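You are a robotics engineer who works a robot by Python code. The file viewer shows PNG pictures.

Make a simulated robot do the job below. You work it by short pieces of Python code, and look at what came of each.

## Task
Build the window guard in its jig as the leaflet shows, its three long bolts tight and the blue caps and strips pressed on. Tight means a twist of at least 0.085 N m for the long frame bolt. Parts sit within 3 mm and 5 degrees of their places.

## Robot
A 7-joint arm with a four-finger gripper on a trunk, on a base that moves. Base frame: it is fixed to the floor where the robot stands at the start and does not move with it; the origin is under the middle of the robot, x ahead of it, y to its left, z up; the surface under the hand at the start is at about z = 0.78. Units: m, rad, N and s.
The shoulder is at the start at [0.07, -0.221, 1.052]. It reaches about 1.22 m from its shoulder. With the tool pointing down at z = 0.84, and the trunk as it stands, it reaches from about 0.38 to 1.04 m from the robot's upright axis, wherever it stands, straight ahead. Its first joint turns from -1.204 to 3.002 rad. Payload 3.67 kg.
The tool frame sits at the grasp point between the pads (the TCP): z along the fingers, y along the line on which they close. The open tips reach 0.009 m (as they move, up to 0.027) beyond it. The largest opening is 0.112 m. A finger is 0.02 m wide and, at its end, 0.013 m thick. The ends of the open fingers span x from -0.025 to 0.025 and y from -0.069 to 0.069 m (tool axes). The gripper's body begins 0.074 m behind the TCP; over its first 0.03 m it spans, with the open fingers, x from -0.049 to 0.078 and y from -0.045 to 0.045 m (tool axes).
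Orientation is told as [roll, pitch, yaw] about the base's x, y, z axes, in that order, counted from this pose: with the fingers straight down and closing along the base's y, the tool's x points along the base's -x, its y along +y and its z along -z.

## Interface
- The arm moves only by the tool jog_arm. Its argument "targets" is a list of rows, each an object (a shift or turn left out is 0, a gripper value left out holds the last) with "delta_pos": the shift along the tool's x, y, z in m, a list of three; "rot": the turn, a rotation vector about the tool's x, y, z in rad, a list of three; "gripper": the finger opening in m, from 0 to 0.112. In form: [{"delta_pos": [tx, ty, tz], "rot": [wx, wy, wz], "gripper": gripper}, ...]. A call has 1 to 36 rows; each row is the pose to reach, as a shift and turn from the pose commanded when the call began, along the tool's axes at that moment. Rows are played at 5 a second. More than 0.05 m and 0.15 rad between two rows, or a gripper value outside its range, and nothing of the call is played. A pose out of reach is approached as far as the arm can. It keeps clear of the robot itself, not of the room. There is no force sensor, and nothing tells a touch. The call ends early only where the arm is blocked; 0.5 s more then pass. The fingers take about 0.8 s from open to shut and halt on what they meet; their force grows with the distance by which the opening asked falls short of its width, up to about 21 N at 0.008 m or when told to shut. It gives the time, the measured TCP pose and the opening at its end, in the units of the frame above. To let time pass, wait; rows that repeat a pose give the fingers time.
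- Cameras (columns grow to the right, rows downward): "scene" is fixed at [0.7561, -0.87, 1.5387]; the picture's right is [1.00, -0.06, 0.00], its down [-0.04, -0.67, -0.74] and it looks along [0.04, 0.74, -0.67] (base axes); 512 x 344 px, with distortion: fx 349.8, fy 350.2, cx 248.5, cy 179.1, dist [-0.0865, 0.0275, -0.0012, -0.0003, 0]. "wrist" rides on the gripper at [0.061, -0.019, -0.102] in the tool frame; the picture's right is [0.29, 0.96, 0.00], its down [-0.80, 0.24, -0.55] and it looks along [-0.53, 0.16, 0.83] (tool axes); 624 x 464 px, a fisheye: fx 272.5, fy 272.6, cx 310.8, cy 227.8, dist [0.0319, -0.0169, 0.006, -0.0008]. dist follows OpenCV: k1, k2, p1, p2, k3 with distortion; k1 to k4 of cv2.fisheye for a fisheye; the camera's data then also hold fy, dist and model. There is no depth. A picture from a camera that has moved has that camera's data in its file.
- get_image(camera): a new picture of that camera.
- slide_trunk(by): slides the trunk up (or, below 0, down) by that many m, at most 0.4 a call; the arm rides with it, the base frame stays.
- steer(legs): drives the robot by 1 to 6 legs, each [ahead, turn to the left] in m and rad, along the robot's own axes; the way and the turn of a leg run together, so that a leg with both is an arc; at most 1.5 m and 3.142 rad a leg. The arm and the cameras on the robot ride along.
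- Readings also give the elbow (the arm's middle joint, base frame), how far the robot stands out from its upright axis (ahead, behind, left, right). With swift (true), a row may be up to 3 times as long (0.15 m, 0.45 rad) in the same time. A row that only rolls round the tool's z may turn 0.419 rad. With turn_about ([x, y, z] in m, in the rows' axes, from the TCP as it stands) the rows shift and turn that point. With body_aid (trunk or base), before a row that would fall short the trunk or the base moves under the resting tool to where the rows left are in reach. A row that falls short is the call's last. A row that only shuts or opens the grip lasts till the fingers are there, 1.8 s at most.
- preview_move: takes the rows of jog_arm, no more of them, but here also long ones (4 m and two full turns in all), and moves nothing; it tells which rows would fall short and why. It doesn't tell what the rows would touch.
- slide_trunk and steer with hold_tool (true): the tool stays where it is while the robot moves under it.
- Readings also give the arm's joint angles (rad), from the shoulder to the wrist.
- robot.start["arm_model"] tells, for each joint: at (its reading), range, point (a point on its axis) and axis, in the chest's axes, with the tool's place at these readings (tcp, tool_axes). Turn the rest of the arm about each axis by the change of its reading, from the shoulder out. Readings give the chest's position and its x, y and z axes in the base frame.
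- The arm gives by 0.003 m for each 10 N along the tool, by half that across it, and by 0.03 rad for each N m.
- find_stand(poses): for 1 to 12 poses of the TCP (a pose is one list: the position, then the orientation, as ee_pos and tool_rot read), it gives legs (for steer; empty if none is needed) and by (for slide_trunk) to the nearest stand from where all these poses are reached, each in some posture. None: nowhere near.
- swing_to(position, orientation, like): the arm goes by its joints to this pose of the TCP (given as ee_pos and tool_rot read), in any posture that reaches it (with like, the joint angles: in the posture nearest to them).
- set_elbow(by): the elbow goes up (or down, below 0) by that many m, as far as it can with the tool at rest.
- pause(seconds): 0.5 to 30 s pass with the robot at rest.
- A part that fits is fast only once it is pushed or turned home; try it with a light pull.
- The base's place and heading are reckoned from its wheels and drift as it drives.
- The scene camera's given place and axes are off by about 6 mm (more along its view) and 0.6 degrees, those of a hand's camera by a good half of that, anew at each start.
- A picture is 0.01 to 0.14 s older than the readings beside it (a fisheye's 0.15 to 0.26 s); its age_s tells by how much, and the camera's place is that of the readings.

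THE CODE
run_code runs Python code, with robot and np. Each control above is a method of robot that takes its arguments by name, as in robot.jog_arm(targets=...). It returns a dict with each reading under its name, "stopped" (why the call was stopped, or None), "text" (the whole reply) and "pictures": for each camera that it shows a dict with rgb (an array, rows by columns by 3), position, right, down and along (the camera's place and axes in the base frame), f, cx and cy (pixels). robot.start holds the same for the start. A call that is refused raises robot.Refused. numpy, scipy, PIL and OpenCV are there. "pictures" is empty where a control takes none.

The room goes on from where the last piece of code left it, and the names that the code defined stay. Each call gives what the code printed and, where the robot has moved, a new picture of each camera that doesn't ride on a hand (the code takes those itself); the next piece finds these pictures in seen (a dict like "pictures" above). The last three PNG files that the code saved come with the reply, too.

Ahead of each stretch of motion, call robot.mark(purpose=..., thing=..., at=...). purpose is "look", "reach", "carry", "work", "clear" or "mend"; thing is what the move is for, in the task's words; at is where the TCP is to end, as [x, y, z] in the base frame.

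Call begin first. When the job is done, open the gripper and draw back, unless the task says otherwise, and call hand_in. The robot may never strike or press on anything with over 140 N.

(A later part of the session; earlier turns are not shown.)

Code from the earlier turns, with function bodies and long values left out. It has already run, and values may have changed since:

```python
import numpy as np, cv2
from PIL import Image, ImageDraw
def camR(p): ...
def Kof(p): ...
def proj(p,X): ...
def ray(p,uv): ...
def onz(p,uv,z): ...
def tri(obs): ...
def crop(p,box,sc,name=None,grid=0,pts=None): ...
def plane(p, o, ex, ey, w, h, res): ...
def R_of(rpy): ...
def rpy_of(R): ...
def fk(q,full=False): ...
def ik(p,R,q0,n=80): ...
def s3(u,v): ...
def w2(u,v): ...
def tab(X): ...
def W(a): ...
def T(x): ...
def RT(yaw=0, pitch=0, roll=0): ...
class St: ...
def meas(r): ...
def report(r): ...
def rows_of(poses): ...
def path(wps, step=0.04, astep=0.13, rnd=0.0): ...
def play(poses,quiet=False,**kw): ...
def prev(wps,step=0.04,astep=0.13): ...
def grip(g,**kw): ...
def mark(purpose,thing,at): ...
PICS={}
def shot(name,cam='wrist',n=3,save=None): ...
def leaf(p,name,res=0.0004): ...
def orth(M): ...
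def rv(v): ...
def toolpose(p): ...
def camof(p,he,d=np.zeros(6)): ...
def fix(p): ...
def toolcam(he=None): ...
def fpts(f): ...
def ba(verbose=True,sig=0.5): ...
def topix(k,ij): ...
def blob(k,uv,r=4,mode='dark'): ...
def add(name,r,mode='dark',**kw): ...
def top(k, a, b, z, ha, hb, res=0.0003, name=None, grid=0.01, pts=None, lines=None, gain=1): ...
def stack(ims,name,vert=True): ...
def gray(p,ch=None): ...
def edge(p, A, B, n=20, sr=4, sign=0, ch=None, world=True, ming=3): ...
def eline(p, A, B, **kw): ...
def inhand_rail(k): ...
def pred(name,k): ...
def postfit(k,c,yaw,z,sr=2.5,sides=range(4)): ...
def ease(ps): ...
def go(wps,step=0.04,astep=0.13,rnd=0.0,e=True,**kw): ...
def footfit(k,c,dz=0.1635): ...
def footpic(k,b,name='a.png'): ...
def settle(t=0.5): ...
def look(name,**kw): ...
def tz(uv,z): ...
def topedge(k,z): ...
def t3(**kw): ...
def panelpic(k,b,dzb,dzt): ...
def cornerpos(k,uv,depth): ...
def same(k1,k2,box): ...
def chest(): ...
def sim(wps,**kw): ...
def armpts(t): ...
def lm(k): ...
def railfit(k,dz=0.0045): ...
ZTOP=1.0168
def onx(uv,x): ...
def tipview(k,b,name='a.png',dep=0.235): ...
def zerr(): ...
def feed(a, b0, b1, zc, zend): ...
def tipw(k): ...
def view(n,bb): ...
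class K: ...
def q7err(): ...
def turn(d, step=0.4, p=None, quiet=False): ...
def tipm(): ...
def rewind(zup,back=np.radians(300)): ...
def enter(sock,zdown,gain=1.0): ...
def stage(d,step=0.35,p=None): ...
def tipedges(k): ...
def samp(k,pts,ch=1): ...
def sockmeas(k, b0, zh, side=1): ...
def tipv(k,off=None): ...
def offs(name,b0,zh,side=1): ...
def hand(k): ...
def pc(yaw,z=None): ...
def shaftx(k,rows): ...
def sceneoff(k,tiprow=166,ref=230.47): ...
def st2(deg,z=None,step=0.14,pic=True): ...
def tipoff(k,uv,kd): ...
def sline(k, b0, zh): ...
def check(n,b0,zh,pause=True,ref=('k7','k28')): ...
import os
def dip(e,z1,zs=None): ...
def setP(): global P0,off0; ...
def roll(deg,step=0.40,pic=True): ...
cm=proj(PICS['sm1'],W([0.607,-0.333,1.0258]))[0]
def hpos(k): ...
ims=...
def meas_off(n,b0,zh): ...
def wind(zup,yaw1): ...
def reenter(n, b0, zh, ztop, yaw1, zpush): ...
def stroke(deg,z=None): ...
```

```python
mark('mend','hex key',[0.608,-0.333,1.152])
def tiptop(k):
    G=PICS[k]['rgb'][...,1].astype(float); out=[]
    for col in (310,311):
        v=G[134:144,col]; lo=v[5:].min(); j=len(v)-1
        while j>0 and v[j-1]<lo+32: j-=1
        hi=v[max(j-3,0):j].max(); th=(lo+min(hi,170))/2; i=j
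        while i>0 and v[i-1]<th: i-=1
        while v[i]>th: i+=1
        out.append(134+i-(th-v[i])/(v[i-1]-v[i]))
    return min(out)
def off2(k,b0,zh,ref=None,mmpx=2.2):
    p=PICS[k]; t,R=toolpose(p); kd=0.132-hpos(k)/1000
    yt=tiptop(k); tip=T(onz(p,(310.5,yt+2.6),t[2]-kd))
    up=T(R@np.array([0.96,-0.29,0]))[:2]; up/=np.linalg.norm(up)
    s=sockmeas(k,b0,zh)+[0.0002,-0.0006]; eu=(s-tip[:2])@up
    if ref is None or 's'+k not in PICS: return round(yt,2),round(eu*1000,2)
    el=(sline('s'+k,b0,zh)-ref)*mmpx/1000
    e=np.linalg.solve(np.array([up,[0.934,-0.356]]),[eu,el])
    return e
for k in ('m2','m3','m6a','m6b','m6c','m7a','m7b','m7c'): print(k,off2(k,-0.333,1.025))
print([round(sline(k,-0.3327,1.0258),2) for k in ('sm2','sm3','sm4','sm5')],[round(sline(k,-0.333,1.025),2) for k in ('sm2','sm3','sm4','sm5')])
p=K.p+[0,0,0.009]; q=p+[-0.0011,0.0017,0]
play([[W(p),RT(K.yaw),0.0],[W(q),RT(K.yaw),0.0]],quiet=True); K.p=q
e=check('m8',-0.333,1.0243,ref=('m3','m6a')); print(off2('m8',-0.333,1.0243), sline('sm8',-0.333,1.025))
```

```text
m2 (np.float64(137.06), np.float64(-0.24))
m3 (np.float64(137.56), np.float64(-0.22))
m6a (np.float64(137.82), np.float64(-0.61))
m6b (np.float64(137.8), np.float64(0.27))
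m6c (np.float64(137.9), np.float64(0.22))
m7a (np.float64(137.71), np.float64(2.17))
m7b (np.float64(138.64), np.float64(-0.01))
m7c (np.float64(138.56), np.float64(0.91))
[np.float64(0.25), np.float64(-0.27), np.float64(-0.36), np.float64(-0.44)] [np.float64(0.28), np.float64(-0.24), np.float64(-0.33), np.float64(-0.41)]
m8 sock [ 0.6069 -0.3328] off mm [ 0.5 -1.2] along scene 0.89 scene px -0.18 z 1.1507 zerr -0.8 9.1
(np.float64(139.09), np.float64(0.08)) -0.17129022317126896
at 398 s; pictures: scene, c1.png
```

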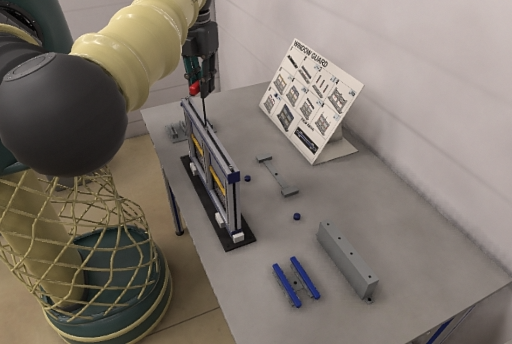

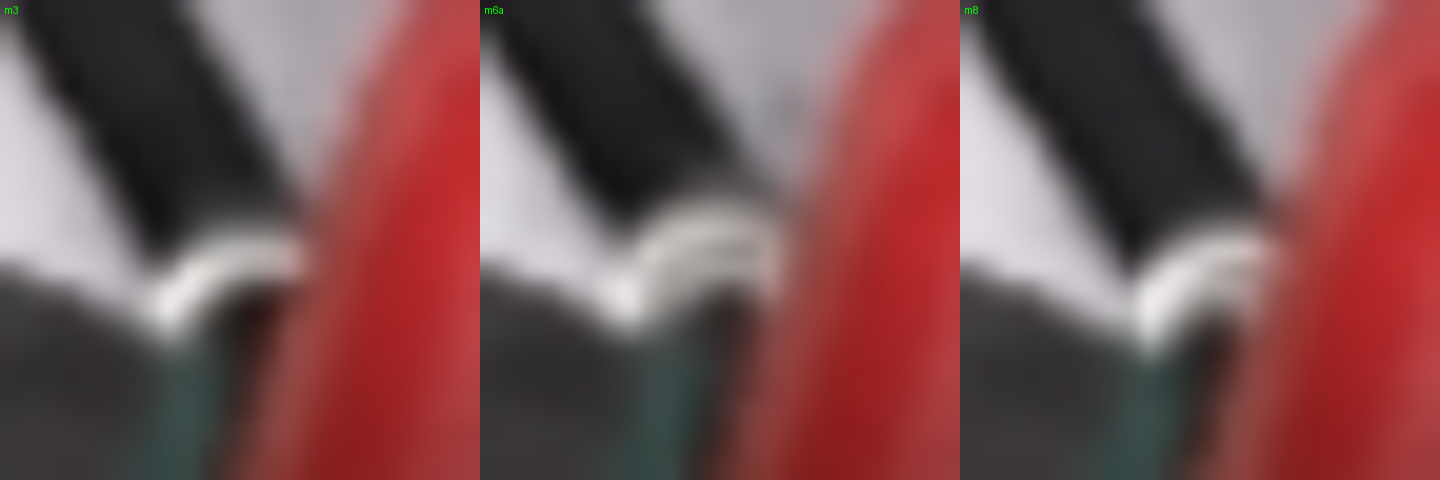

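```python
mark('work','middle long bolt',[0.608,-0.333,1.142])
dip(np.array([0.0004,0.0002]),1.1420)
e=check('m9',-0.333,1.0243,ref=('m3','m8')); print(off2('m9',-0.333,1.0243), sline('sm9',-0.333,1.025))
Zn=meas(St.last)[0][2]+hpos('m9')/1000; print('Zn',Zn)
if Zn<1.1556: stroke(320,1.1410)
```

```text
m9 sock [ 0.607  -0.3338] off mm [-0.17 -1.59] along scene 0.41 scene px -0.33 z 1.1472 zerr 5.2 9.2
(np.float64(139.08), np.float64(-0.65)) -0.32478165793767744
Zn 1.1564
at 400 s; pictures: scene, c1.png
```

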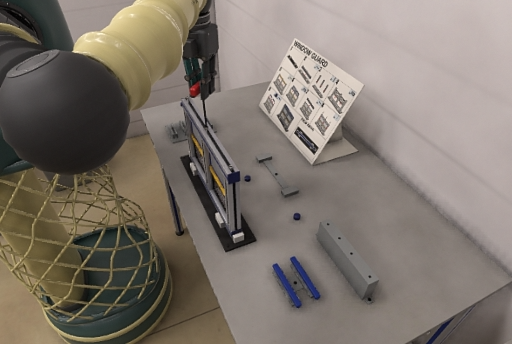

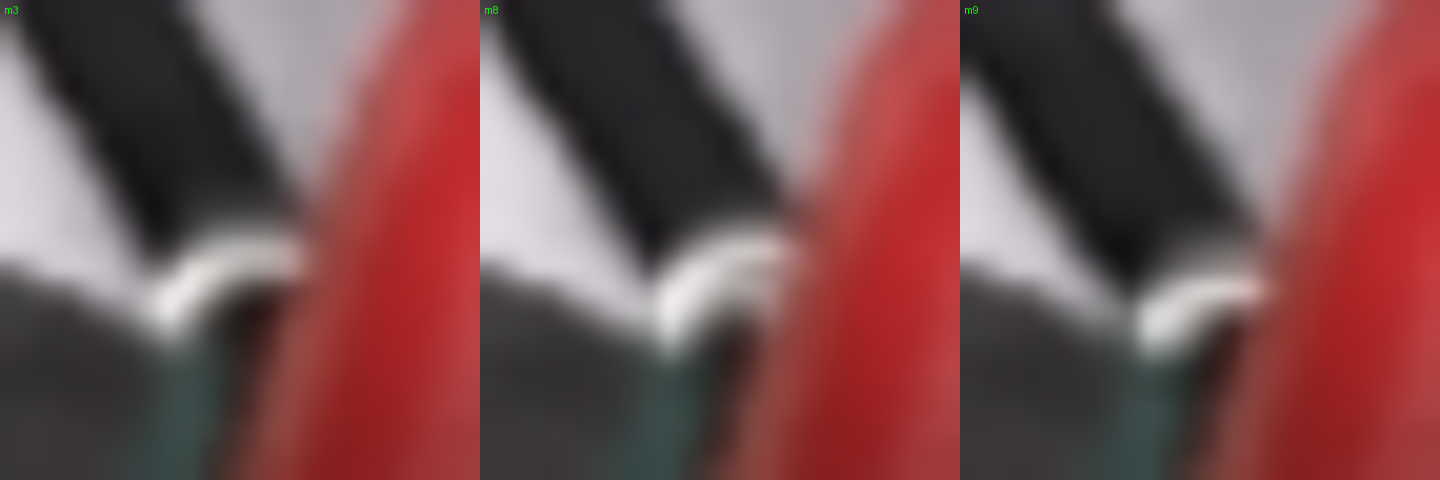

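```python
stroke(80,1.1425)
ims=[crop(PICS[k],(298,124,322,148),20) for k in ('m9','kk')]
stroke(120,1.1415)
ims.append(crop(PICS['kk'],(298,124,322,148),20)); stack(ims,'c1.png',vert=False)
```

```text
yaw 142 z 1.1453 Zn 1.1553 zerr 2.8 tip [ 0.609  -0.3323] twist 4.4 q7 -1.381 q7+yaw 1.097 slide 10.0
yaw 22 z 1.1451 Zn 1.1534 zerr 3.6 tip [ 0.6078 -0.3316] twist -4.0 q7 0.700 q7+yaw 1.084 slide 8.3
at 403 s; pictures: scene, c1.png
```

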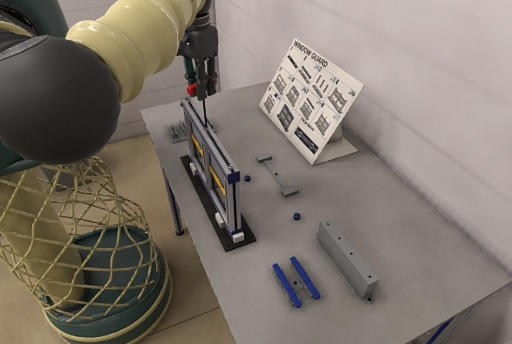

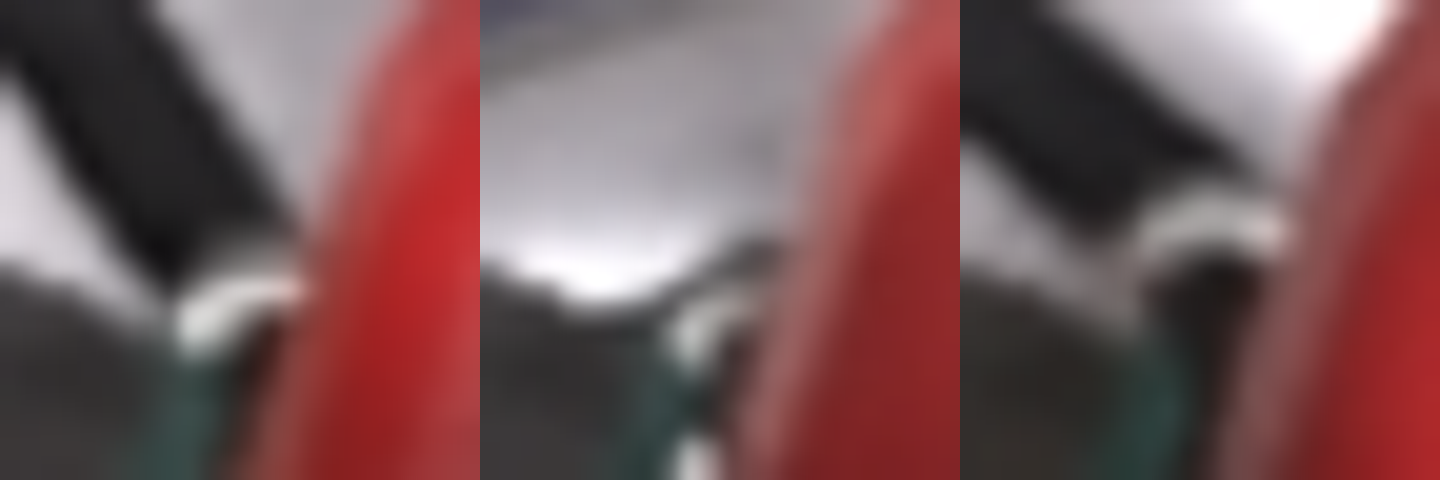

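```python
SM=np.array([0.6069,-0.3336])
K.p[:2]+=[-0.0009,-0.0017]
stroke(120,1.1410)
REF=-0.33
def meas_off(n,b0,zh):
    St.last=robot.pause(seconds=0.5); shot(n,n=4); shot('s'+n,'scene',6)
    e=off2(n,b0,zh,REF,MMPX); z=meas(St.last)[0][2]; s=hpos(n)
    print(' ',n,'off mm',(e*1000).round(2),'tiptop %.1f z %.4f Zn %.4f zerr %.1f'%(tiptop(n),z,z+s/1000,zerr()*1000),'slide',s,'axis',tipm()[:2]); return e
MMPX=2.2
e=reenter('m10',-0.333,1.0235,1.1570-hpos('kk')/1000,np.radians(222),1.1415)
```

```text
yaw -98 z 1.1439 Zn 1.1531 zerr 2.9 tip [ 0.605  -0.3337] twist -3.4 q7 2.787 q7+yaw 1.077 slide 9.2
  m10a off mm [-0.65 -1.65] tiptop 137.6 z 1.1532 Zn 1.1630 zerr -0.1 slide 9.8 axis [ 0.6067 -0.3328]
  m10b off mm [0.49 0.9 ] tiptop 138.2 z 1.1507 Zn 1.1605 zerr 0.6 slide 9.8 axis [ 0.6051 -0.3341]
  m10b off mm [-0.4  -0.74] tiptop 137.9 z 1.1491 Zn 1.1589 zerr -0.3 slide 9.8 axis [ 0.6057 -0.3335]
  m10c off mm [ 0.27 -0.5 ] tiptop 137.9 z 1.1454 Zn 1.1553 zerr 3.9 slide 9.9 axis [ 0.6061 -0.3341]
at 413 s; pictures: scene, c1.png
```

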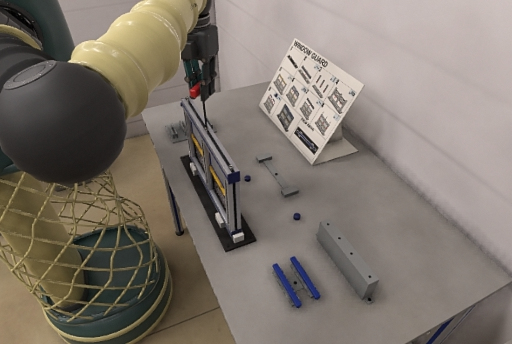

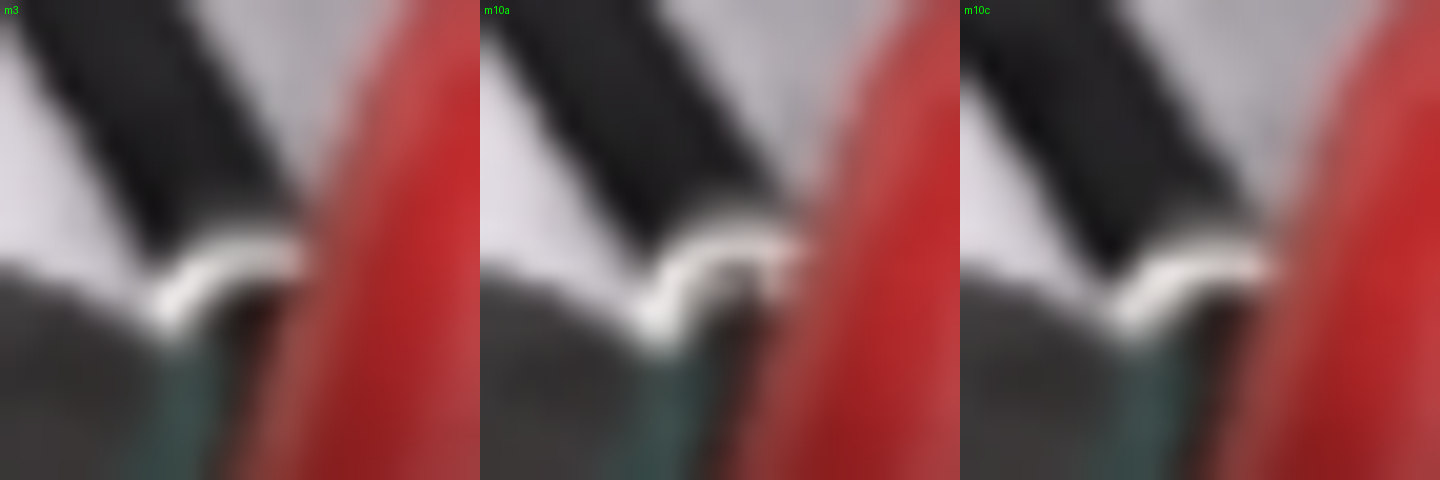

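```python
K.p[:2]+=[0.0005,0.0002]
stroke(100,1.1402); stroke(110); stroke(110)
shot('sm11','scene',12)
ims=[crop(PICS[k],(int(cm[0])-7,int(cm[1])-8,int(cm[0])+8,int(cm[1])+10),16) for k in ('sm3','sm5','sm9','sm10c','sm11')]+[crop(PICS['kk'],(298,124,322,148),12)]
stack(ims,'c1.png',vert=False)
```

```text
yaw 122 z 1.1447 Zn 1.1546 zerr 4.5 tip [ 0.6055 -0.3319] twist -4.7 q7 -1.051 q7+yaw 1.078 slide 9.9
yaw 12 z 1.1429 Zn 1.1525 zerr 2.7 tip [ 0.6069 -0.3336] twist -5.6 q7 0.867 q7+yaw 1.076 slide 9.6
yaw -98 z 1.1443 Zn 1.1543 zerr 4.1 tip [ 0.6072 -0.3336] twist -4.4 q7 2.780 q7+yaw 1.070 slide 10.0
at 417 s; pictures: scene, c1.png
```

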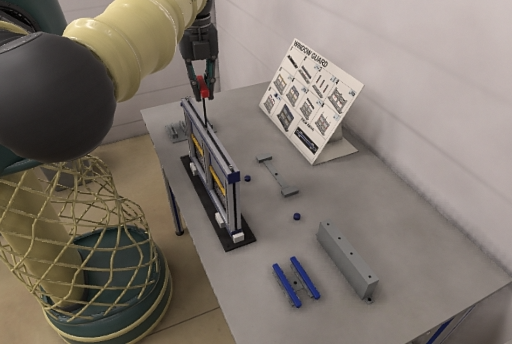

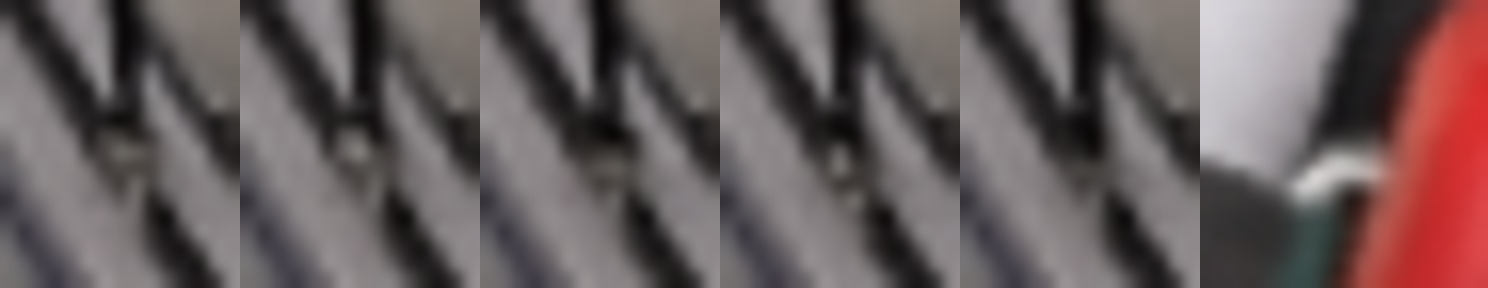

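```python
K.p[:2]+=[0.0,-0.0003]
e=reenter('m12',-0.333,1.0228,1.1562-hpos('kk')/1000,np.radians(222),1.1405)
```

```text
m12a off mm [0.8  1.81] tiptop 138.7 z 1.1509 Zn 1.1614 zerr -0.8 slide 10.5 axis [ 0.6057 -0.3356]
  m12b off mm [0.21 0.  ] tiptop 138.9 z 1.1496 Zn 1.1601 zerr 0.4 slide 10.5 axis [ 0.6066 -0.3329]
  m12c off mm [-0.73  0.56] tiptop 139.1 z 1.1436 Zn 1.1541 zerr 3.1 slide 10.5 axis [ 0.6066 -0.3323]
at 424 s; pictures: scene, c1.png
```

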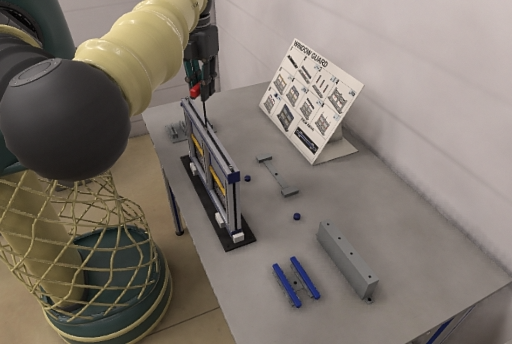

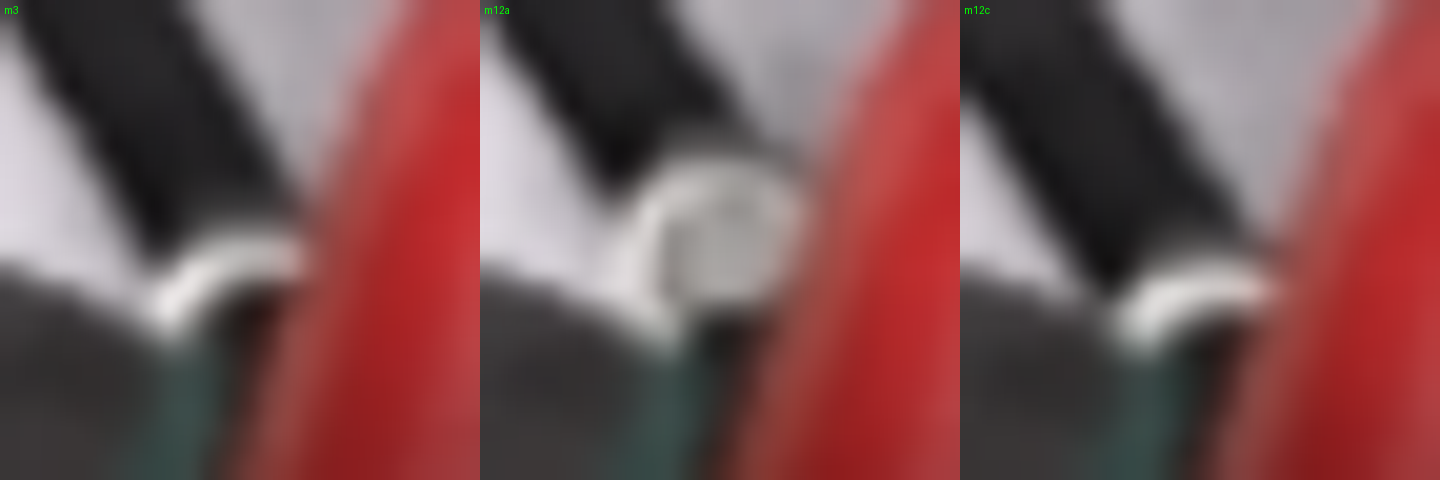

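```python
def stp(deg,z=None,dxy=(0,0)):
    d=np.radians(deg); n=max(1,int(np.ceil(abs(d)/0.14))); p0=K.p.copy(); p1=p0.copy(); p1[:2]+=dxy
    if z is not None: p1[2]=z
    rows=[[W(p0+(p1-p0)*(i+1)/n),RT(K.yaw-d*(i+1)/n),0.0] for i in range(n)]
    r=play(rows,quiet=True); K.yaw-=d; K.p=p1; shot('kk',n=2); s=hpos('kk'); z=meas(r)[0][2]
    print('yaw %.0f z %.4f Zn %.4f zerr %.1f'%(np.degrees(K.yaw),z,z+s/1000,zerr()*1000),tipm()[:2],'twist %.1f'%(q7err()*1000),'q7+yaw %.3f'%(r['joint angles'][6]+K.yaw),'slide',s,'gap',r['finger_gap'])
    return z+s/1000
Z0=1.1541
for i in range(8):
    Zn=stp(12,z=1.1400,dxy=(0,-0.0006) if i==0 else (0,0))
    if Zn<Z0-0.0011: break
if Zn<Z0-0.0011:
    zb=meas(St.last)[0][2]; lo=Zn
    for i in range(14):
        Zn=stp(5 if i else 2,z=zb-0.0080); lo=min(lo,Zn)
        if Zn>lo+0.0010: break
crop(PICS['kk'],(298,124,322,148),20,'c1.png')
```

```text
yaw 210 z 1.1431 Zn 1.1537 zerr 3.1 [ 0.6074 -0.3315] twist -2.0 q7+yaw 1.091 slide 10.6 gap 0.0172
yaw 198 z 1.1428 Zn 1.1532 zerr 2.8 [ 0.6066 -0.3331] twist -4.4 q7+yaw 1.091 slide 10.4 gap 0.0172
yaw 186 z 1.1427 Zn 1.1530 zerr 2.7 [ 0.6065 -0.3333] twist -3.9 q7+yaw 1.092 slide 10.3 gap 0.0172
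yaw 174 z 1.1415 Zn 1.1518 zerr 1.5 [ 0.6071 -0.3329] twist -2.3 q7+yaw 1.093 slide 10.3 gap 0.0172
yaw 172 z 1.1410 Zn 1.1524 zerr 7.5 [ 0.608 -0.334] twist -0.2 q7+yaw 1.094 slide 11.4 gap 0.0172
yaw 167 z 1.1392 Zn 1.1521 zerr 5.7 [ 0.607  -0.3319] twist 2.5 q7+yaw 1.095 slide 12.9 gap 0.0172
yaw 162 z 1.1392 Zn 1.1527 zerr 5.7 [ 0.6073 -0.3317] twist -2.8 q7+yaw 1.090 slide 13.5 gap 0.0172
yaw 157 z 1.1390 Zn 1.1527 zerr 5.5 [ 0.607  -0.3319] twist -6.8 q7+yaw 1.085 slide 13.7 gap 0.0172
yaw 152 z 1.1389 Zn 1.1530 zerr 5.4 [ 0.6067 -0.3326] twist -3.1 q7+yaw 1.093 slide 14.1 gap 0.0172
at 430 s; pictures: scene, c1.png
```

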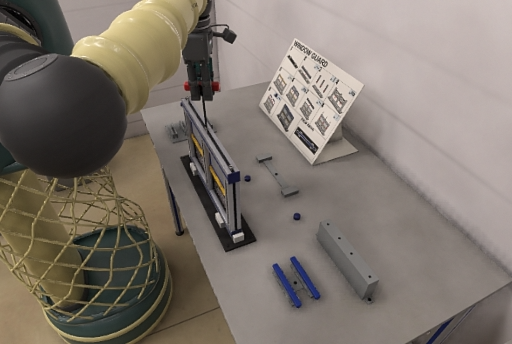

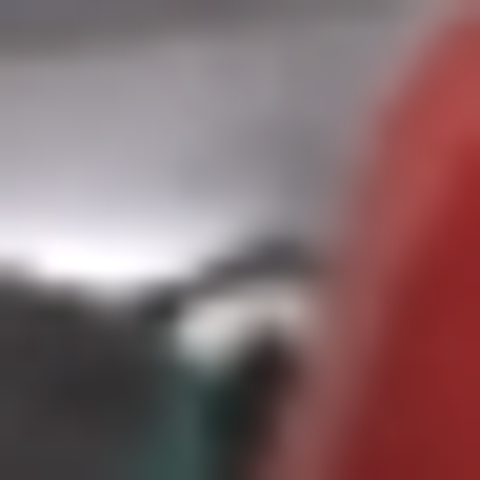

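```python
shot('m13',n=6); shot('sm13','scene',8)
a=crop(PICS['k5'],(220,100,420,330),3.5); b=crop(PICS['m13'],(220,100,420,330),3.5)
stack([a,b],'c1.png',vert=False)
crop(PICS['sm13'],(170,55,240,140),10,'c2.png')
def hfeat(k):
    im=PICS[k]['rgb'].astype(float); red=(im[...,0]-0.5*(im[...,1]+im[...,2]))/(im.sum(2)/3+20); th=0.45
    def run(v,x0):
        m=np.where(v>th)[0]; i,j=m[0],m[-1]
        return x0+i-(v[i]-th)/(v[i]-v[i-1]), x0+j+(v[j]-th)/(v[j]-v[j+1])
    n=np.mean([run(red[y,295:380],295) for y in range(150,165)],0)
    f=np.mean([run(red[y,265:335],265) for y in range(245,262)],0)
    e=np.mean([run(red[112:150,x].tolist() and np.r_[0,red[112:150,x],0],111)[0] for x in range(324,340)])
    return np.round([n[0],n[1],n[1]-n[0],f[0],f[1],f[1]-f[0],e],2),hpos(k)
for k in ('k5','k16','k26','m1','m6a','m10a','m12a','m12c','m13'): print(k,hfeat(k))
```

```text
k5 (array([307.88, 350.38,  42.5 , 280.88, 313.18,  32.3 , 116.36]), np.float64(-0.1))
k16 (array([307.93, 351.25,  43.32, 281.07, 313.8 ,  32.73, 117.05]), np.float64(1.2))
k26 (array([308.15, 353.03,  44.88, 281.67, 315.17,  33.51, 117.66]), np.float64(4.0))
m1 (array([307.69, 356.28,  48.58, 282.36, 316.93,  34.56, 118.58]), np.float64(7.3))
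m6a (array([308.09, 356.55,  48.45, 283.95, 317.33,  33.38, 118.84]), np.float64(7.8))
m10a (array([307.95, 358.2 ,  50.26, 282.49, 318.26,  35.77, 119.84]), np.float64(9.8))
m12a (array([308.14, 358.44,  50.3 , 282.75, 318.72,  35.96, 120.09]), np.float64(10.5))
m12c (array([308.02, 358.34,  50.32, 282.79, 318.64,  35.85, 119.94]), np.float64(10.5))
m13 (array([309.25, 360.52,  51.27, 283.  , 321.78,  38.78, 120.75]), np.float64(14.1))
at 430 s; pictures: c1.png, c2.png
```

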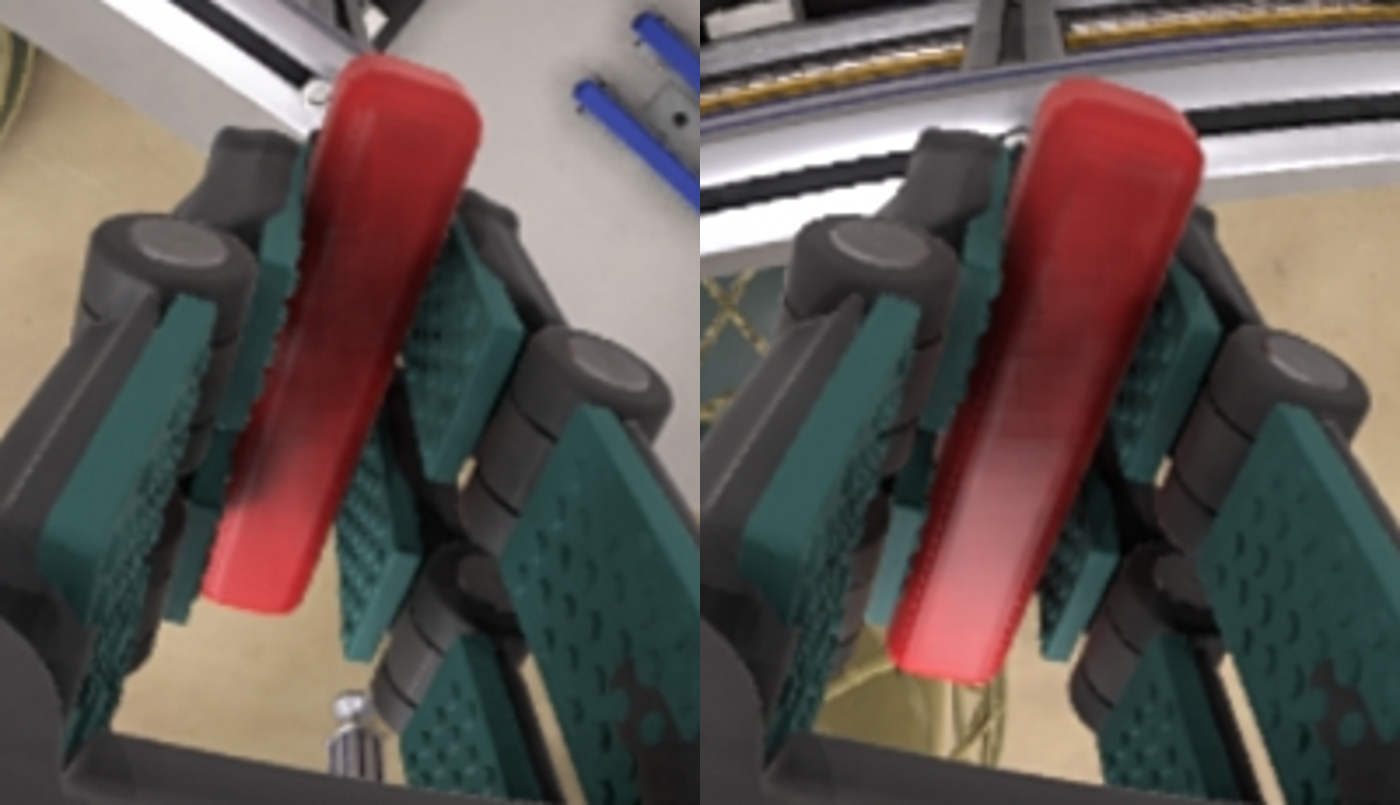

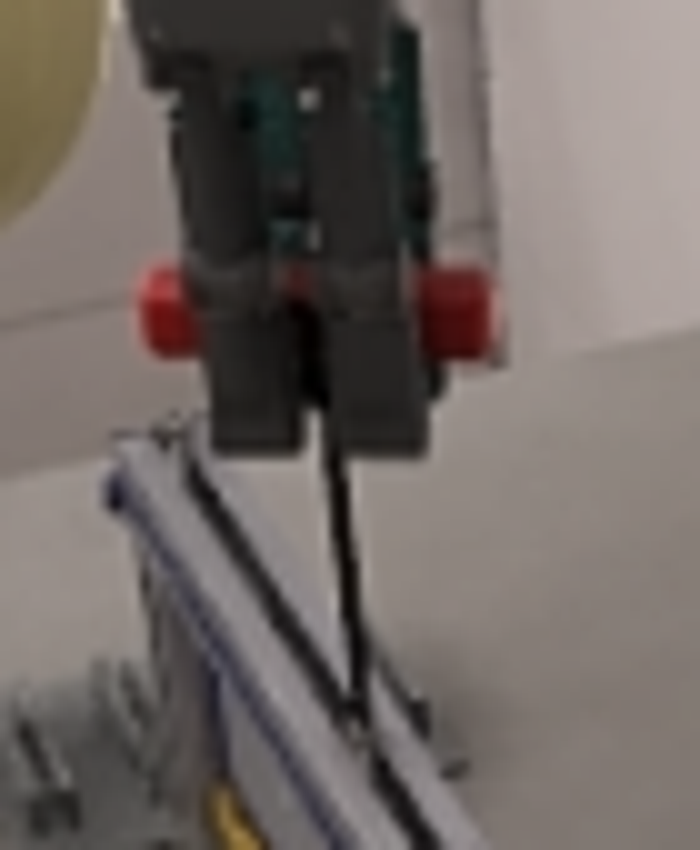

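```python
def slide2(k):
    f,s=hfeat(k); return 0.5*(s+(f[2]-42.5)/0.745)
print([round(slide2(k),1) for k in ('k5','k16','k26','m1','m10a','m12c','m13')])
def stp(deg,z=None,dxy=(0,0)):
    d=np.radians(deg); n=max(1,int(np.ceil(abs(d)/0.14))); p0=K.p.copy(); p1=p0.copy(); p1[:2]+=dxy
    if z is not None: p1[2]=z
    rows=[[W(p0+(p1-p0)*(i+1)/n),RT(K.yaw-d*(i+1)/n),0.0] for i in range(n)]
    r=play(rows,quiet=True); K.yaw-=d; K.p=p1; shot('kk',n=3); z=meas(r)[0][2]
    try: s=slide2('kk')
    except Exception: s=hpos('kk')
    print('yaw %.0f z %.4f Zn %.4f zerr %.1f'%(np.degrees(K.yaw),z,z+s/1000,zerr()*1000),tipm()[:2],'twist %.1f'%(q7err()*1000),'q7+yaw %.3f'%(r['joint angles'][6]+K.yaw),'slide %.1f far %.1f'%(s,hpos('kk')),'gap',r['finger_gap'])
    return z+s/1000
lo=1.1389+slide2('m13')/1000; print(lo)
for i in range(10):
    Zn=stp(6,dxy=(0,-0.0008) if i==0 else (0,0)); lo=min(lo,Zn)
    if Zn>lo+0.0011 or q7err()<-0.011: break
crop(PICS['kk'],(298,124,322,148),20,'c1.png')
```

```text
[np.float64(-0.0), np.float64(1.2), np.float64(3.6), np.float64(7.7), np.float64(10.1), np.float64(10.5), np.float64(12.9)]
1.1518359060402685
yaw 146 z 1.1388 Zn 1.1522 zerr 5.3 [ 0.6071 -0.3324] twist -1.8 q7+yaw 1.089 slide 13.4 far 14.3 gap 0.0172
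yaw 140 z 1.1387 Zn 1.1524 zerr 5.2 [ 0.6074 -0.3321] twist -1.5 q7+yaw 1.090 slide 13.7 far 14.7 gap 0.0172
yaw 134 z 1.1399 Zn 1.1534 zerr 6.4 [ 0.6081 -0.3338] twist -0.3 q7+yaw 1.089 slide 13.5 far 14.6 gap 0.0172
at 432 s; pictures: scene, c1.png
```

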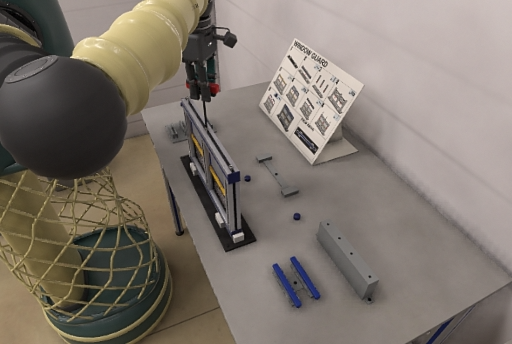

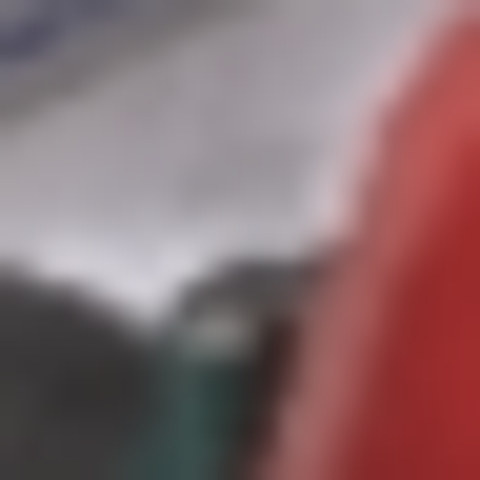

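```python
for k in ('k7','k9','k13','k14','k15','k18','k20','k21','k22','k24','k25','k29','k30','k31','k32','k33','m1','m3','m5','m6c','m7c','m9','m10c','m12c','m13','kk'):
    t,R=toolpose(PICS[k])
    try: f,s=hfeat(k); s2=slide2(k)
    except Exception as e: f,s,s2=None,hpos(k),hpos(k)
    print(k,'z %.4f slide2 %.1f Zn %.4f'%(t[2],s2,t[2]+s2/1000),s,f)
```

```text
k7 z 1.1548 slide2 0.2 Zn 1.1550 0.3 [307.94 350.56  42.63 281.06 313.29  32.23 116.28]
k9 z 1.1535 slide2 1.2 Zn 1.1546 0.1 [306.66 350.81  44.15 281.32 312.31  30.99 115.75]
k13 z 1.1514 slide2 2.2 Zn 1.1536 1.1 [306.81 351.79  44.97 281.49 313.04  31.55 116.2 ]
k14 z 1.1516 slide2 2.5 Zn 1.1541 1.3 [306.58 351.88  45.3  281.56 313.18  31.63 116.29]
k15 z 1.1523 slide2 4.1 Zn 1.1563 3.2 [306.79 352.95  46.16 281.95 314.09  32.14 116.91]
k18 z 1.1508 slide2 1.2 Zn 1.1520 1.3 [307.88 351.22  43.35 281.02 313.78  32.76 116.81]
k20 z 1.1495 slide2 2.1 Zn 1.1516 1.1 [307.81 352.64  44.83 281.79 313.45  31.65 116.86]
k21 z 1.1505 slide2 2.1 Zn 1.1525 1.1 [306.7  351.49  44.79 281.56 312.75  31.2  116.49]
k22 z 1.1500 slide2 1.6 Zn 1.1516 1.6 [307.62 351.3   43.69 281.16 313.15  31.99 115.43]
k24 z 1.1533 slide2 2.0 Zn 1.1554 2.3 [307.93 351.76  43.83 281.38 314.47  33.09 117.04]
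k25 z 1.1504 slide2 4.4 Zn 1.1548 3.6 [308.03 354.44  46.42 282.78 314.28  31.49 117.16]
k29 z 1.1490 slide2 3.6 Zn 1.1526 4.1 [308.11 352.94  44.83 281.64 315.16  33.52 117.62]
k30 z 1.1483 slide2 4.1 Zn 1.1525 4.3 [308.29 353.77  45.47 282.14 315.69  33.55 117.76]
k31 z 1.1457 slide2 6.9 Zn 1.1526 6.0 [308.38 356.62  48.24 282.63 316.38  33.75 119.4 ]
k32 z 1.1433 slide2 6.7 Zn 1.1500 5.7 [308.9  357.08  48.18 283.22 316.03  32.81 119.65]
k33 z 1.1425 slide2 13.7 Zn 1.1562 6.3 [308.78 367.01  58.24 283.38 316.71  33.33 119.73]
m1 z 1.1815 slide2 7.7 Zn 1.1892 7.3 [307.69 356.28  48.58 282.36 316.93  34.56 118.58]
m3 z 1.1497 slide2 7.7 Zn 1.1573 7.3 [307.66 356.13  48.47 282.3  316.9   34.6  118.49]
m5 z 1.1455 slide2 8.4 Zn 1.1538 7.2 [306.76 356.4   49.64 285.77 316.19  30.42 119.69]
m6c z 1.1478 slide2 8.2 Zn 1.1560 8.0 [307.92 356.63  48.71 283.55 317.28  33.72 118.79]
m7c z 1.1481 slide2 9.0 Zn 1.1571 9.0 [307.98 357.19  49.21 282.47 317.79  35.32 119.26]
m9 z 1.1473 slide2 8.9 Zn 1.1562 9.2 [308.   356.92  48.92 282.41 317.72  35.32 119.22]
m10c z 1.1453 slide2 10.2 Zn 1.1555 9.9 [307.97 358.22  50.25 282.58 318.3   35.72 119.86]
m12c z 1.1429 slide2 10.5 Zn 1.1534 10.5 [308.02 358.34  50.32 282.79 318.64  35.85 119.94]
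m13 z 1.1398 slide2 12.9 Zn 1.1527 14.1 [309.25 360.52  51.27 283.   321.78  38.78 120.75]
kk z 1.1401 slide2 13.5 Zn 1.1536 14.6 [309.2  360.99  51.79 283.24 322.62  39.37 123.  ]
at 432 s; pictures: none, as the robot has not moved
```

```python
shot('sm13','scene',24)
ks=('s6','s16','s26','s30','s32','s33','sm1','sm13')
ims=[]
for k in ks:
    im=crop(PICS[k],(222,158,238,176),22); ImageDraw.Draw(im).text((4,4),k,fill=(0,255,0)); ims.append(im)
stack(ims[:4],'a.png',vert=False); stack(ims[4:],'b.png',vert=False); stack([Image.open('a.png'),Image.open('b.png')],'c1.png'); os.remove('a.png'); os.remove('b.png')
for k in ('s16','s26','sm1','sm13'):
    g=PICS[k]['rgb'].astype(float).mean(2); print(k); print(g[163:173,227:234].astype(int))
for k in ('m4','m13','kk'):
    print(k,proj(PICS[k],W([0.607,-0.503,1.022])))
crop(PICS['kk'],(0,0,624,464),2,'c2.png')
```

```text
s16
[[ 32  32  90 142 147 142 142]
 [ 37  35  76 127 146 138 139]
 [ 73  48  98 115 101 123 131]
 [117  80 107 125 101  92 119]
 [141  90  95 145  99  77 113]
 [138 116  81  79  68  71 118]
 [147 132  97 105  63  37  83]
 [153 146 127 127  63  19  47]
 [157 153 149 140  39  14  24]
 [164 156 157 157 103  26  45]]
s26
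[[ 35  40  68 106 141 135 141]
 [ 38  38  46 103 138 137 145]
 [ 75  39  75 132 187 157 140]
 [120  77  88  50  52 125 134]
 [142  93 133 158 137 105 110]
 [141 116  76  70  63  63 111]
 [150 135  92  99  71  42  87]
 [157 149 129 139  72  23  48]
 [160 155 144 144  39  14  24]
 [167 158 158 159 101  26  46]]
sm1
[[ 29  30  87 139 143 139 139]
 [ 35  33  43 105 140 140 140]
 [ 73  41  92 133 153 142 138]
 [120  76  69  56  57 115 131]
 [143  98 114 144 117 106 110]
 [144 118  81 104  69  65 106]
 [148 136 101  54  54  37  78]
 [152 148 134  79  45  12  38]
 [155 147 143 134  36  16  21]
 [157 147 148 154 102  33  44]]
sm13
[[ 27  29  85 135 138 133 136]
 [ 34  30  42 101 136 134 136]
 [ 71  36  88 135 169 135 133]
 [118  74  80  58  59 109 126]
 [141  92 103 133 118  97 107]
 [140 115  80  95  68  62 103]
 [143 133 100  52  53  37  76]
 [149 144 131  75  48  12  38]
 [151 144 139 129  57  15  21]
 [154 144 144 146 101  29  43]]
m4 [[479.8278  63.2529]]
m13 [[492.6935 119.9875]]
kk [[485.0199  63.3046]]
at 432 s; pictures: c1.png, c2.png
```

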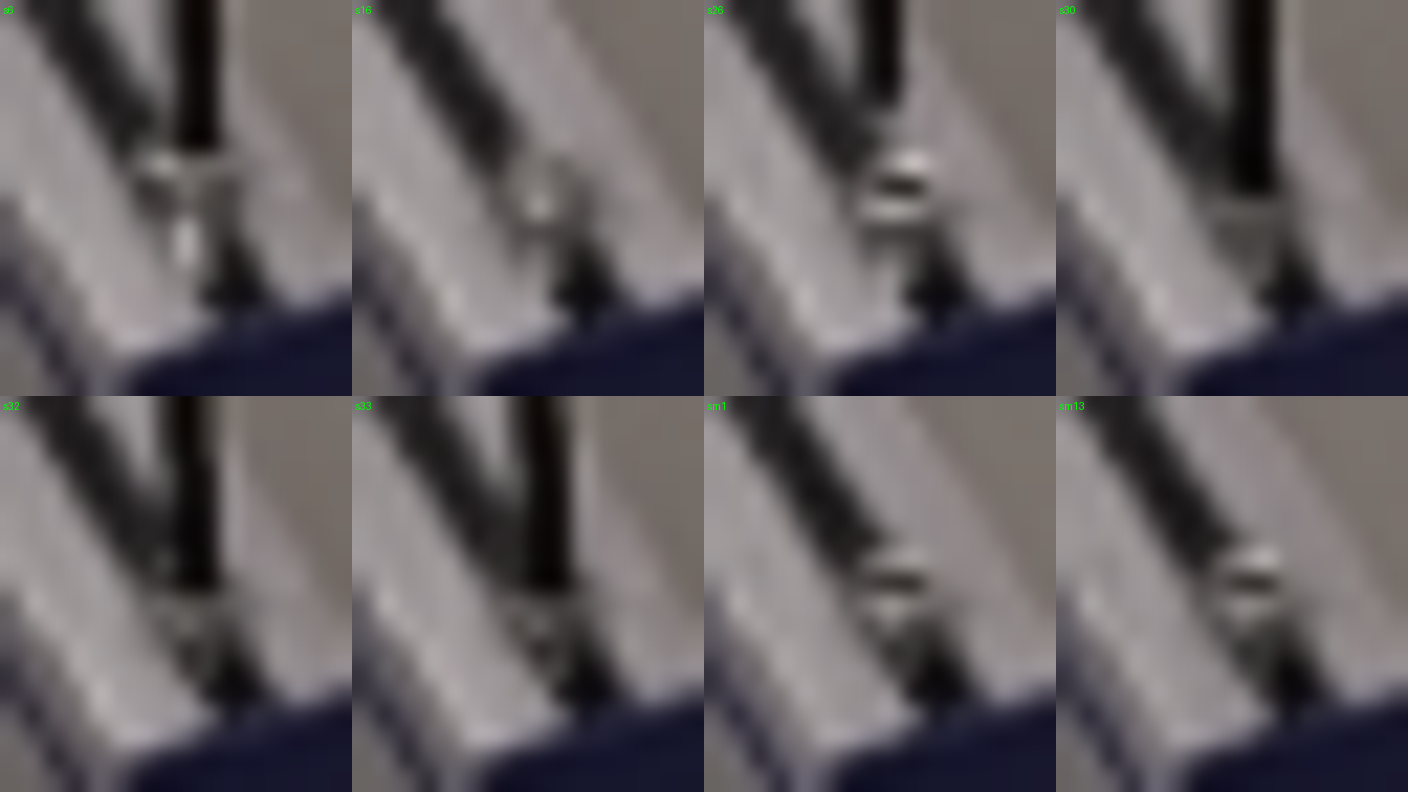

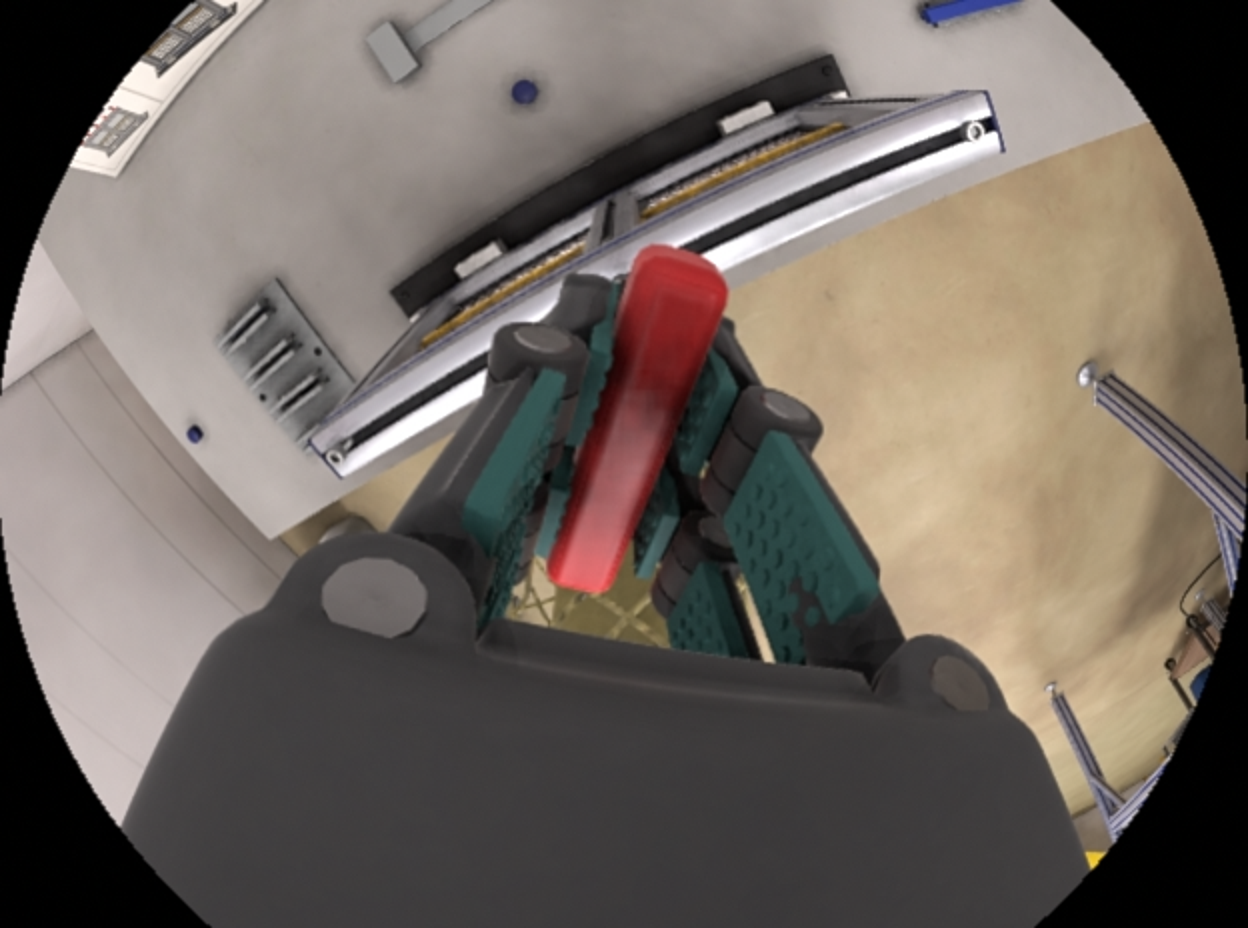

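```python
shot('m14',n=24)
p=PICS['m14']
def side(k,b0,sgn,name=None):
    # rectify onto the vertical plane through the bolt, facing the camera
    p=PICS[k]; C=T(np.array(p['position'])); d=np.array([0.6068-C[0],b0-C[1],0]); d/=np.linalg.norm(d); u=np.array([d[1],-d[0],0])
    o=np.array([0.6068,b0,1.042])-u*0.015
    im=plane(p,W(o),W(u),np.array([0,0,-1.0]),0.03,0.045,0.00006)
    im=Image.fromarray(np.clip(im,0,255).astype(np.uint8)); dr=ImageDraw.Draw(im)
    for z in np.arange(1.000,1.042,0.002):
        y=(1.042-z)/0.00006; dr.line([0,y,12,y],fill=(255,0,0)); dr.text((14,y-5),'%.0f'%(z*1000),fill=(255,0,0))
    return im
stack([side('m14',-0.503,1),side('m14',-0.163,1)],'c1.png',vert=False)
a=crop(p,(470,48,504,82),18); b=crop(p,(152,210,186,244),18); stack([a,b],'c2.png',vert=False)
print(T(np.array(p['position'])))
```

```text
[ 0.6627 -0.364   1.2428]
at 432 s; pictures: c1.png, c2.png
```

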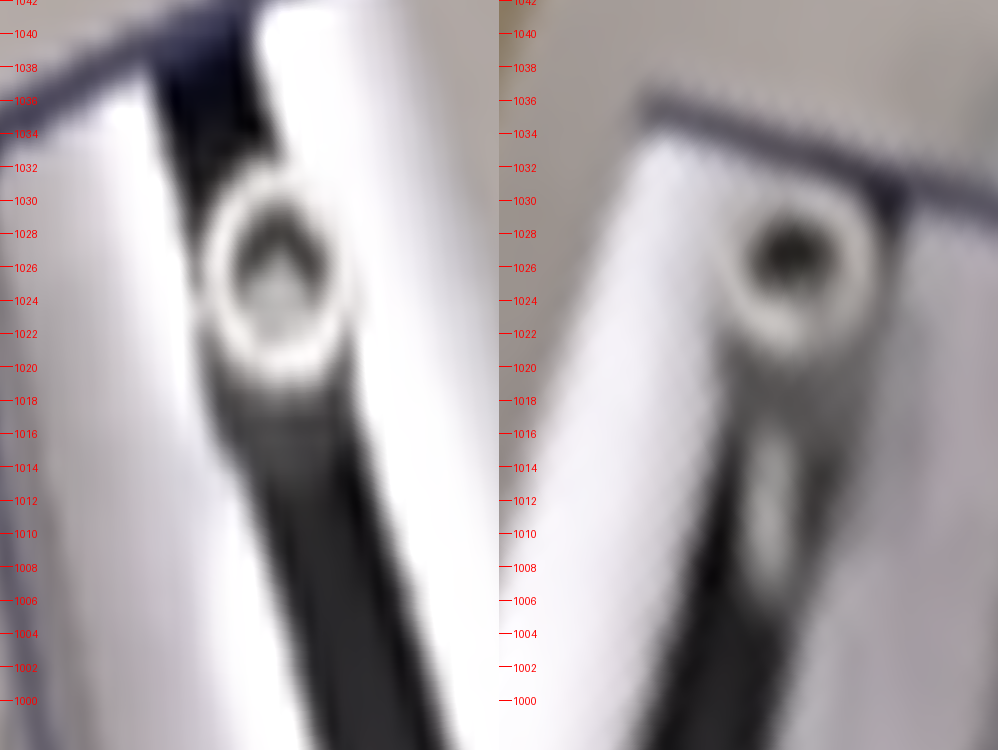

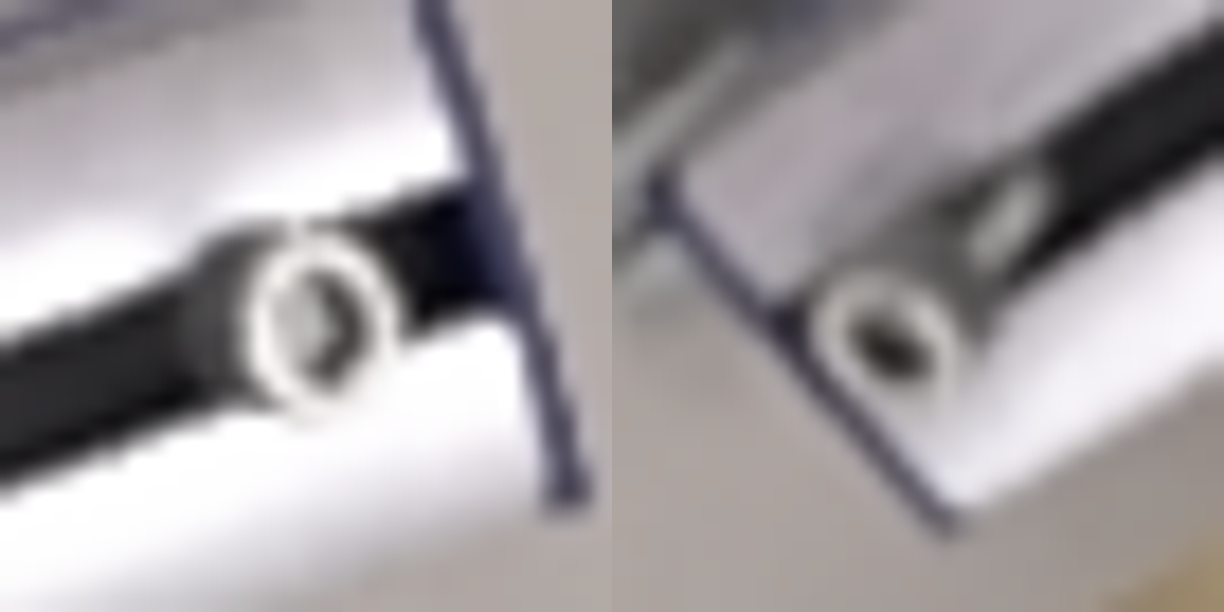

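```python
print(list(PICS.keys()))
a=top('m14',0.607,-0.508,ZTOP,0.018,0.018,res=0.00006,grid=0.004); b=top('m14',0.607,-0.158,ZTOP,0.018,0.018,res=0.00006,grid=0.004)
stack([b,a],'c1.png',vert=False)
print(T(np.array(PICS['m14']['position'])))
```

```text
['w1', 's1', 'lA', 'lB', 'r1', 'w0', 'r2', 'r3', 'j1', 's2', 'j2', 's3', 'j3', 's4', 'j4', 'm1', 's5', 'm2', 'm3', 'm4', 'm5', 'm6', 'n1', 's6', 'n2', 'n3', 'n4', 'n5', 'n5b', 'n6', 'n7', 'o1', 's7', 'o3', 'o4', 'o5', 'p1', 's8', 'p2', 'p3', 'p4', 'p5', 'q1', 's9', 'q2', 'q3', 'q4', 'q5', 'q6', 'y1', 's10', 'y2', 'y3', 'y4', 'y5', 'y6', 'z1', 's11', 'z2', 'z3', 'z4', 'z5', 'g1', 'g2', 'g3', 'g4', 'g5', 'h1', 'h2', 'h3', 'h4', 'h5', 't1', 't2', 't3', 's12', 't4', 's13', 't5', 's14', 'b1', 's15', 'b2', 'b3', 'b4', 's16', 'b5', 'b6', 'b7', 's17', 'b8', 's18', 'c1', 'c2', 'c3', 's19', 'c4', 'c5', 'c6', 'd1', 'd3', 'd5', 'd6', 'k1', 'k2', 'k3', 'k4', 's20', 'k5', 'k6', 'k7', 'k8', 'k9', 'k10', 'k11', 'k12', 'k13', 'k14', 'k15', 'k16', 'k17', 'k18', 'k19', 'k20', 'k21', 's21', 'k22', 's22', 'k23', 'k24', 'k25', 's25', 'k26', 's26', 'k27', 's27', 'k28', 's28', 'k29', 's29', 'kk', 'k30', 's30', 'k31', 's31', 'k32', 's32', 'k33', 's33', 'sm1', 'sm2', 'sm3', 'sm4', 'sm5', 'm6a', 'm6b', 'm6c', 'm7a', 'm7b', 'm7c', 'm8', 'sm8', 'm9', 'sm9', 'm10a', 'sm10a', 'm10b', 'sm10b', 'm10c', 'sm10c', 'sm11', 'm12a', 'sm12a', 'm12b', 'sm12b', 'm12c', 'sm12c', 'm13', 'sm13', 'm14']
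[ 0.6627 -0.364   1.2428]
at 432 s; pictures: c1.png
```

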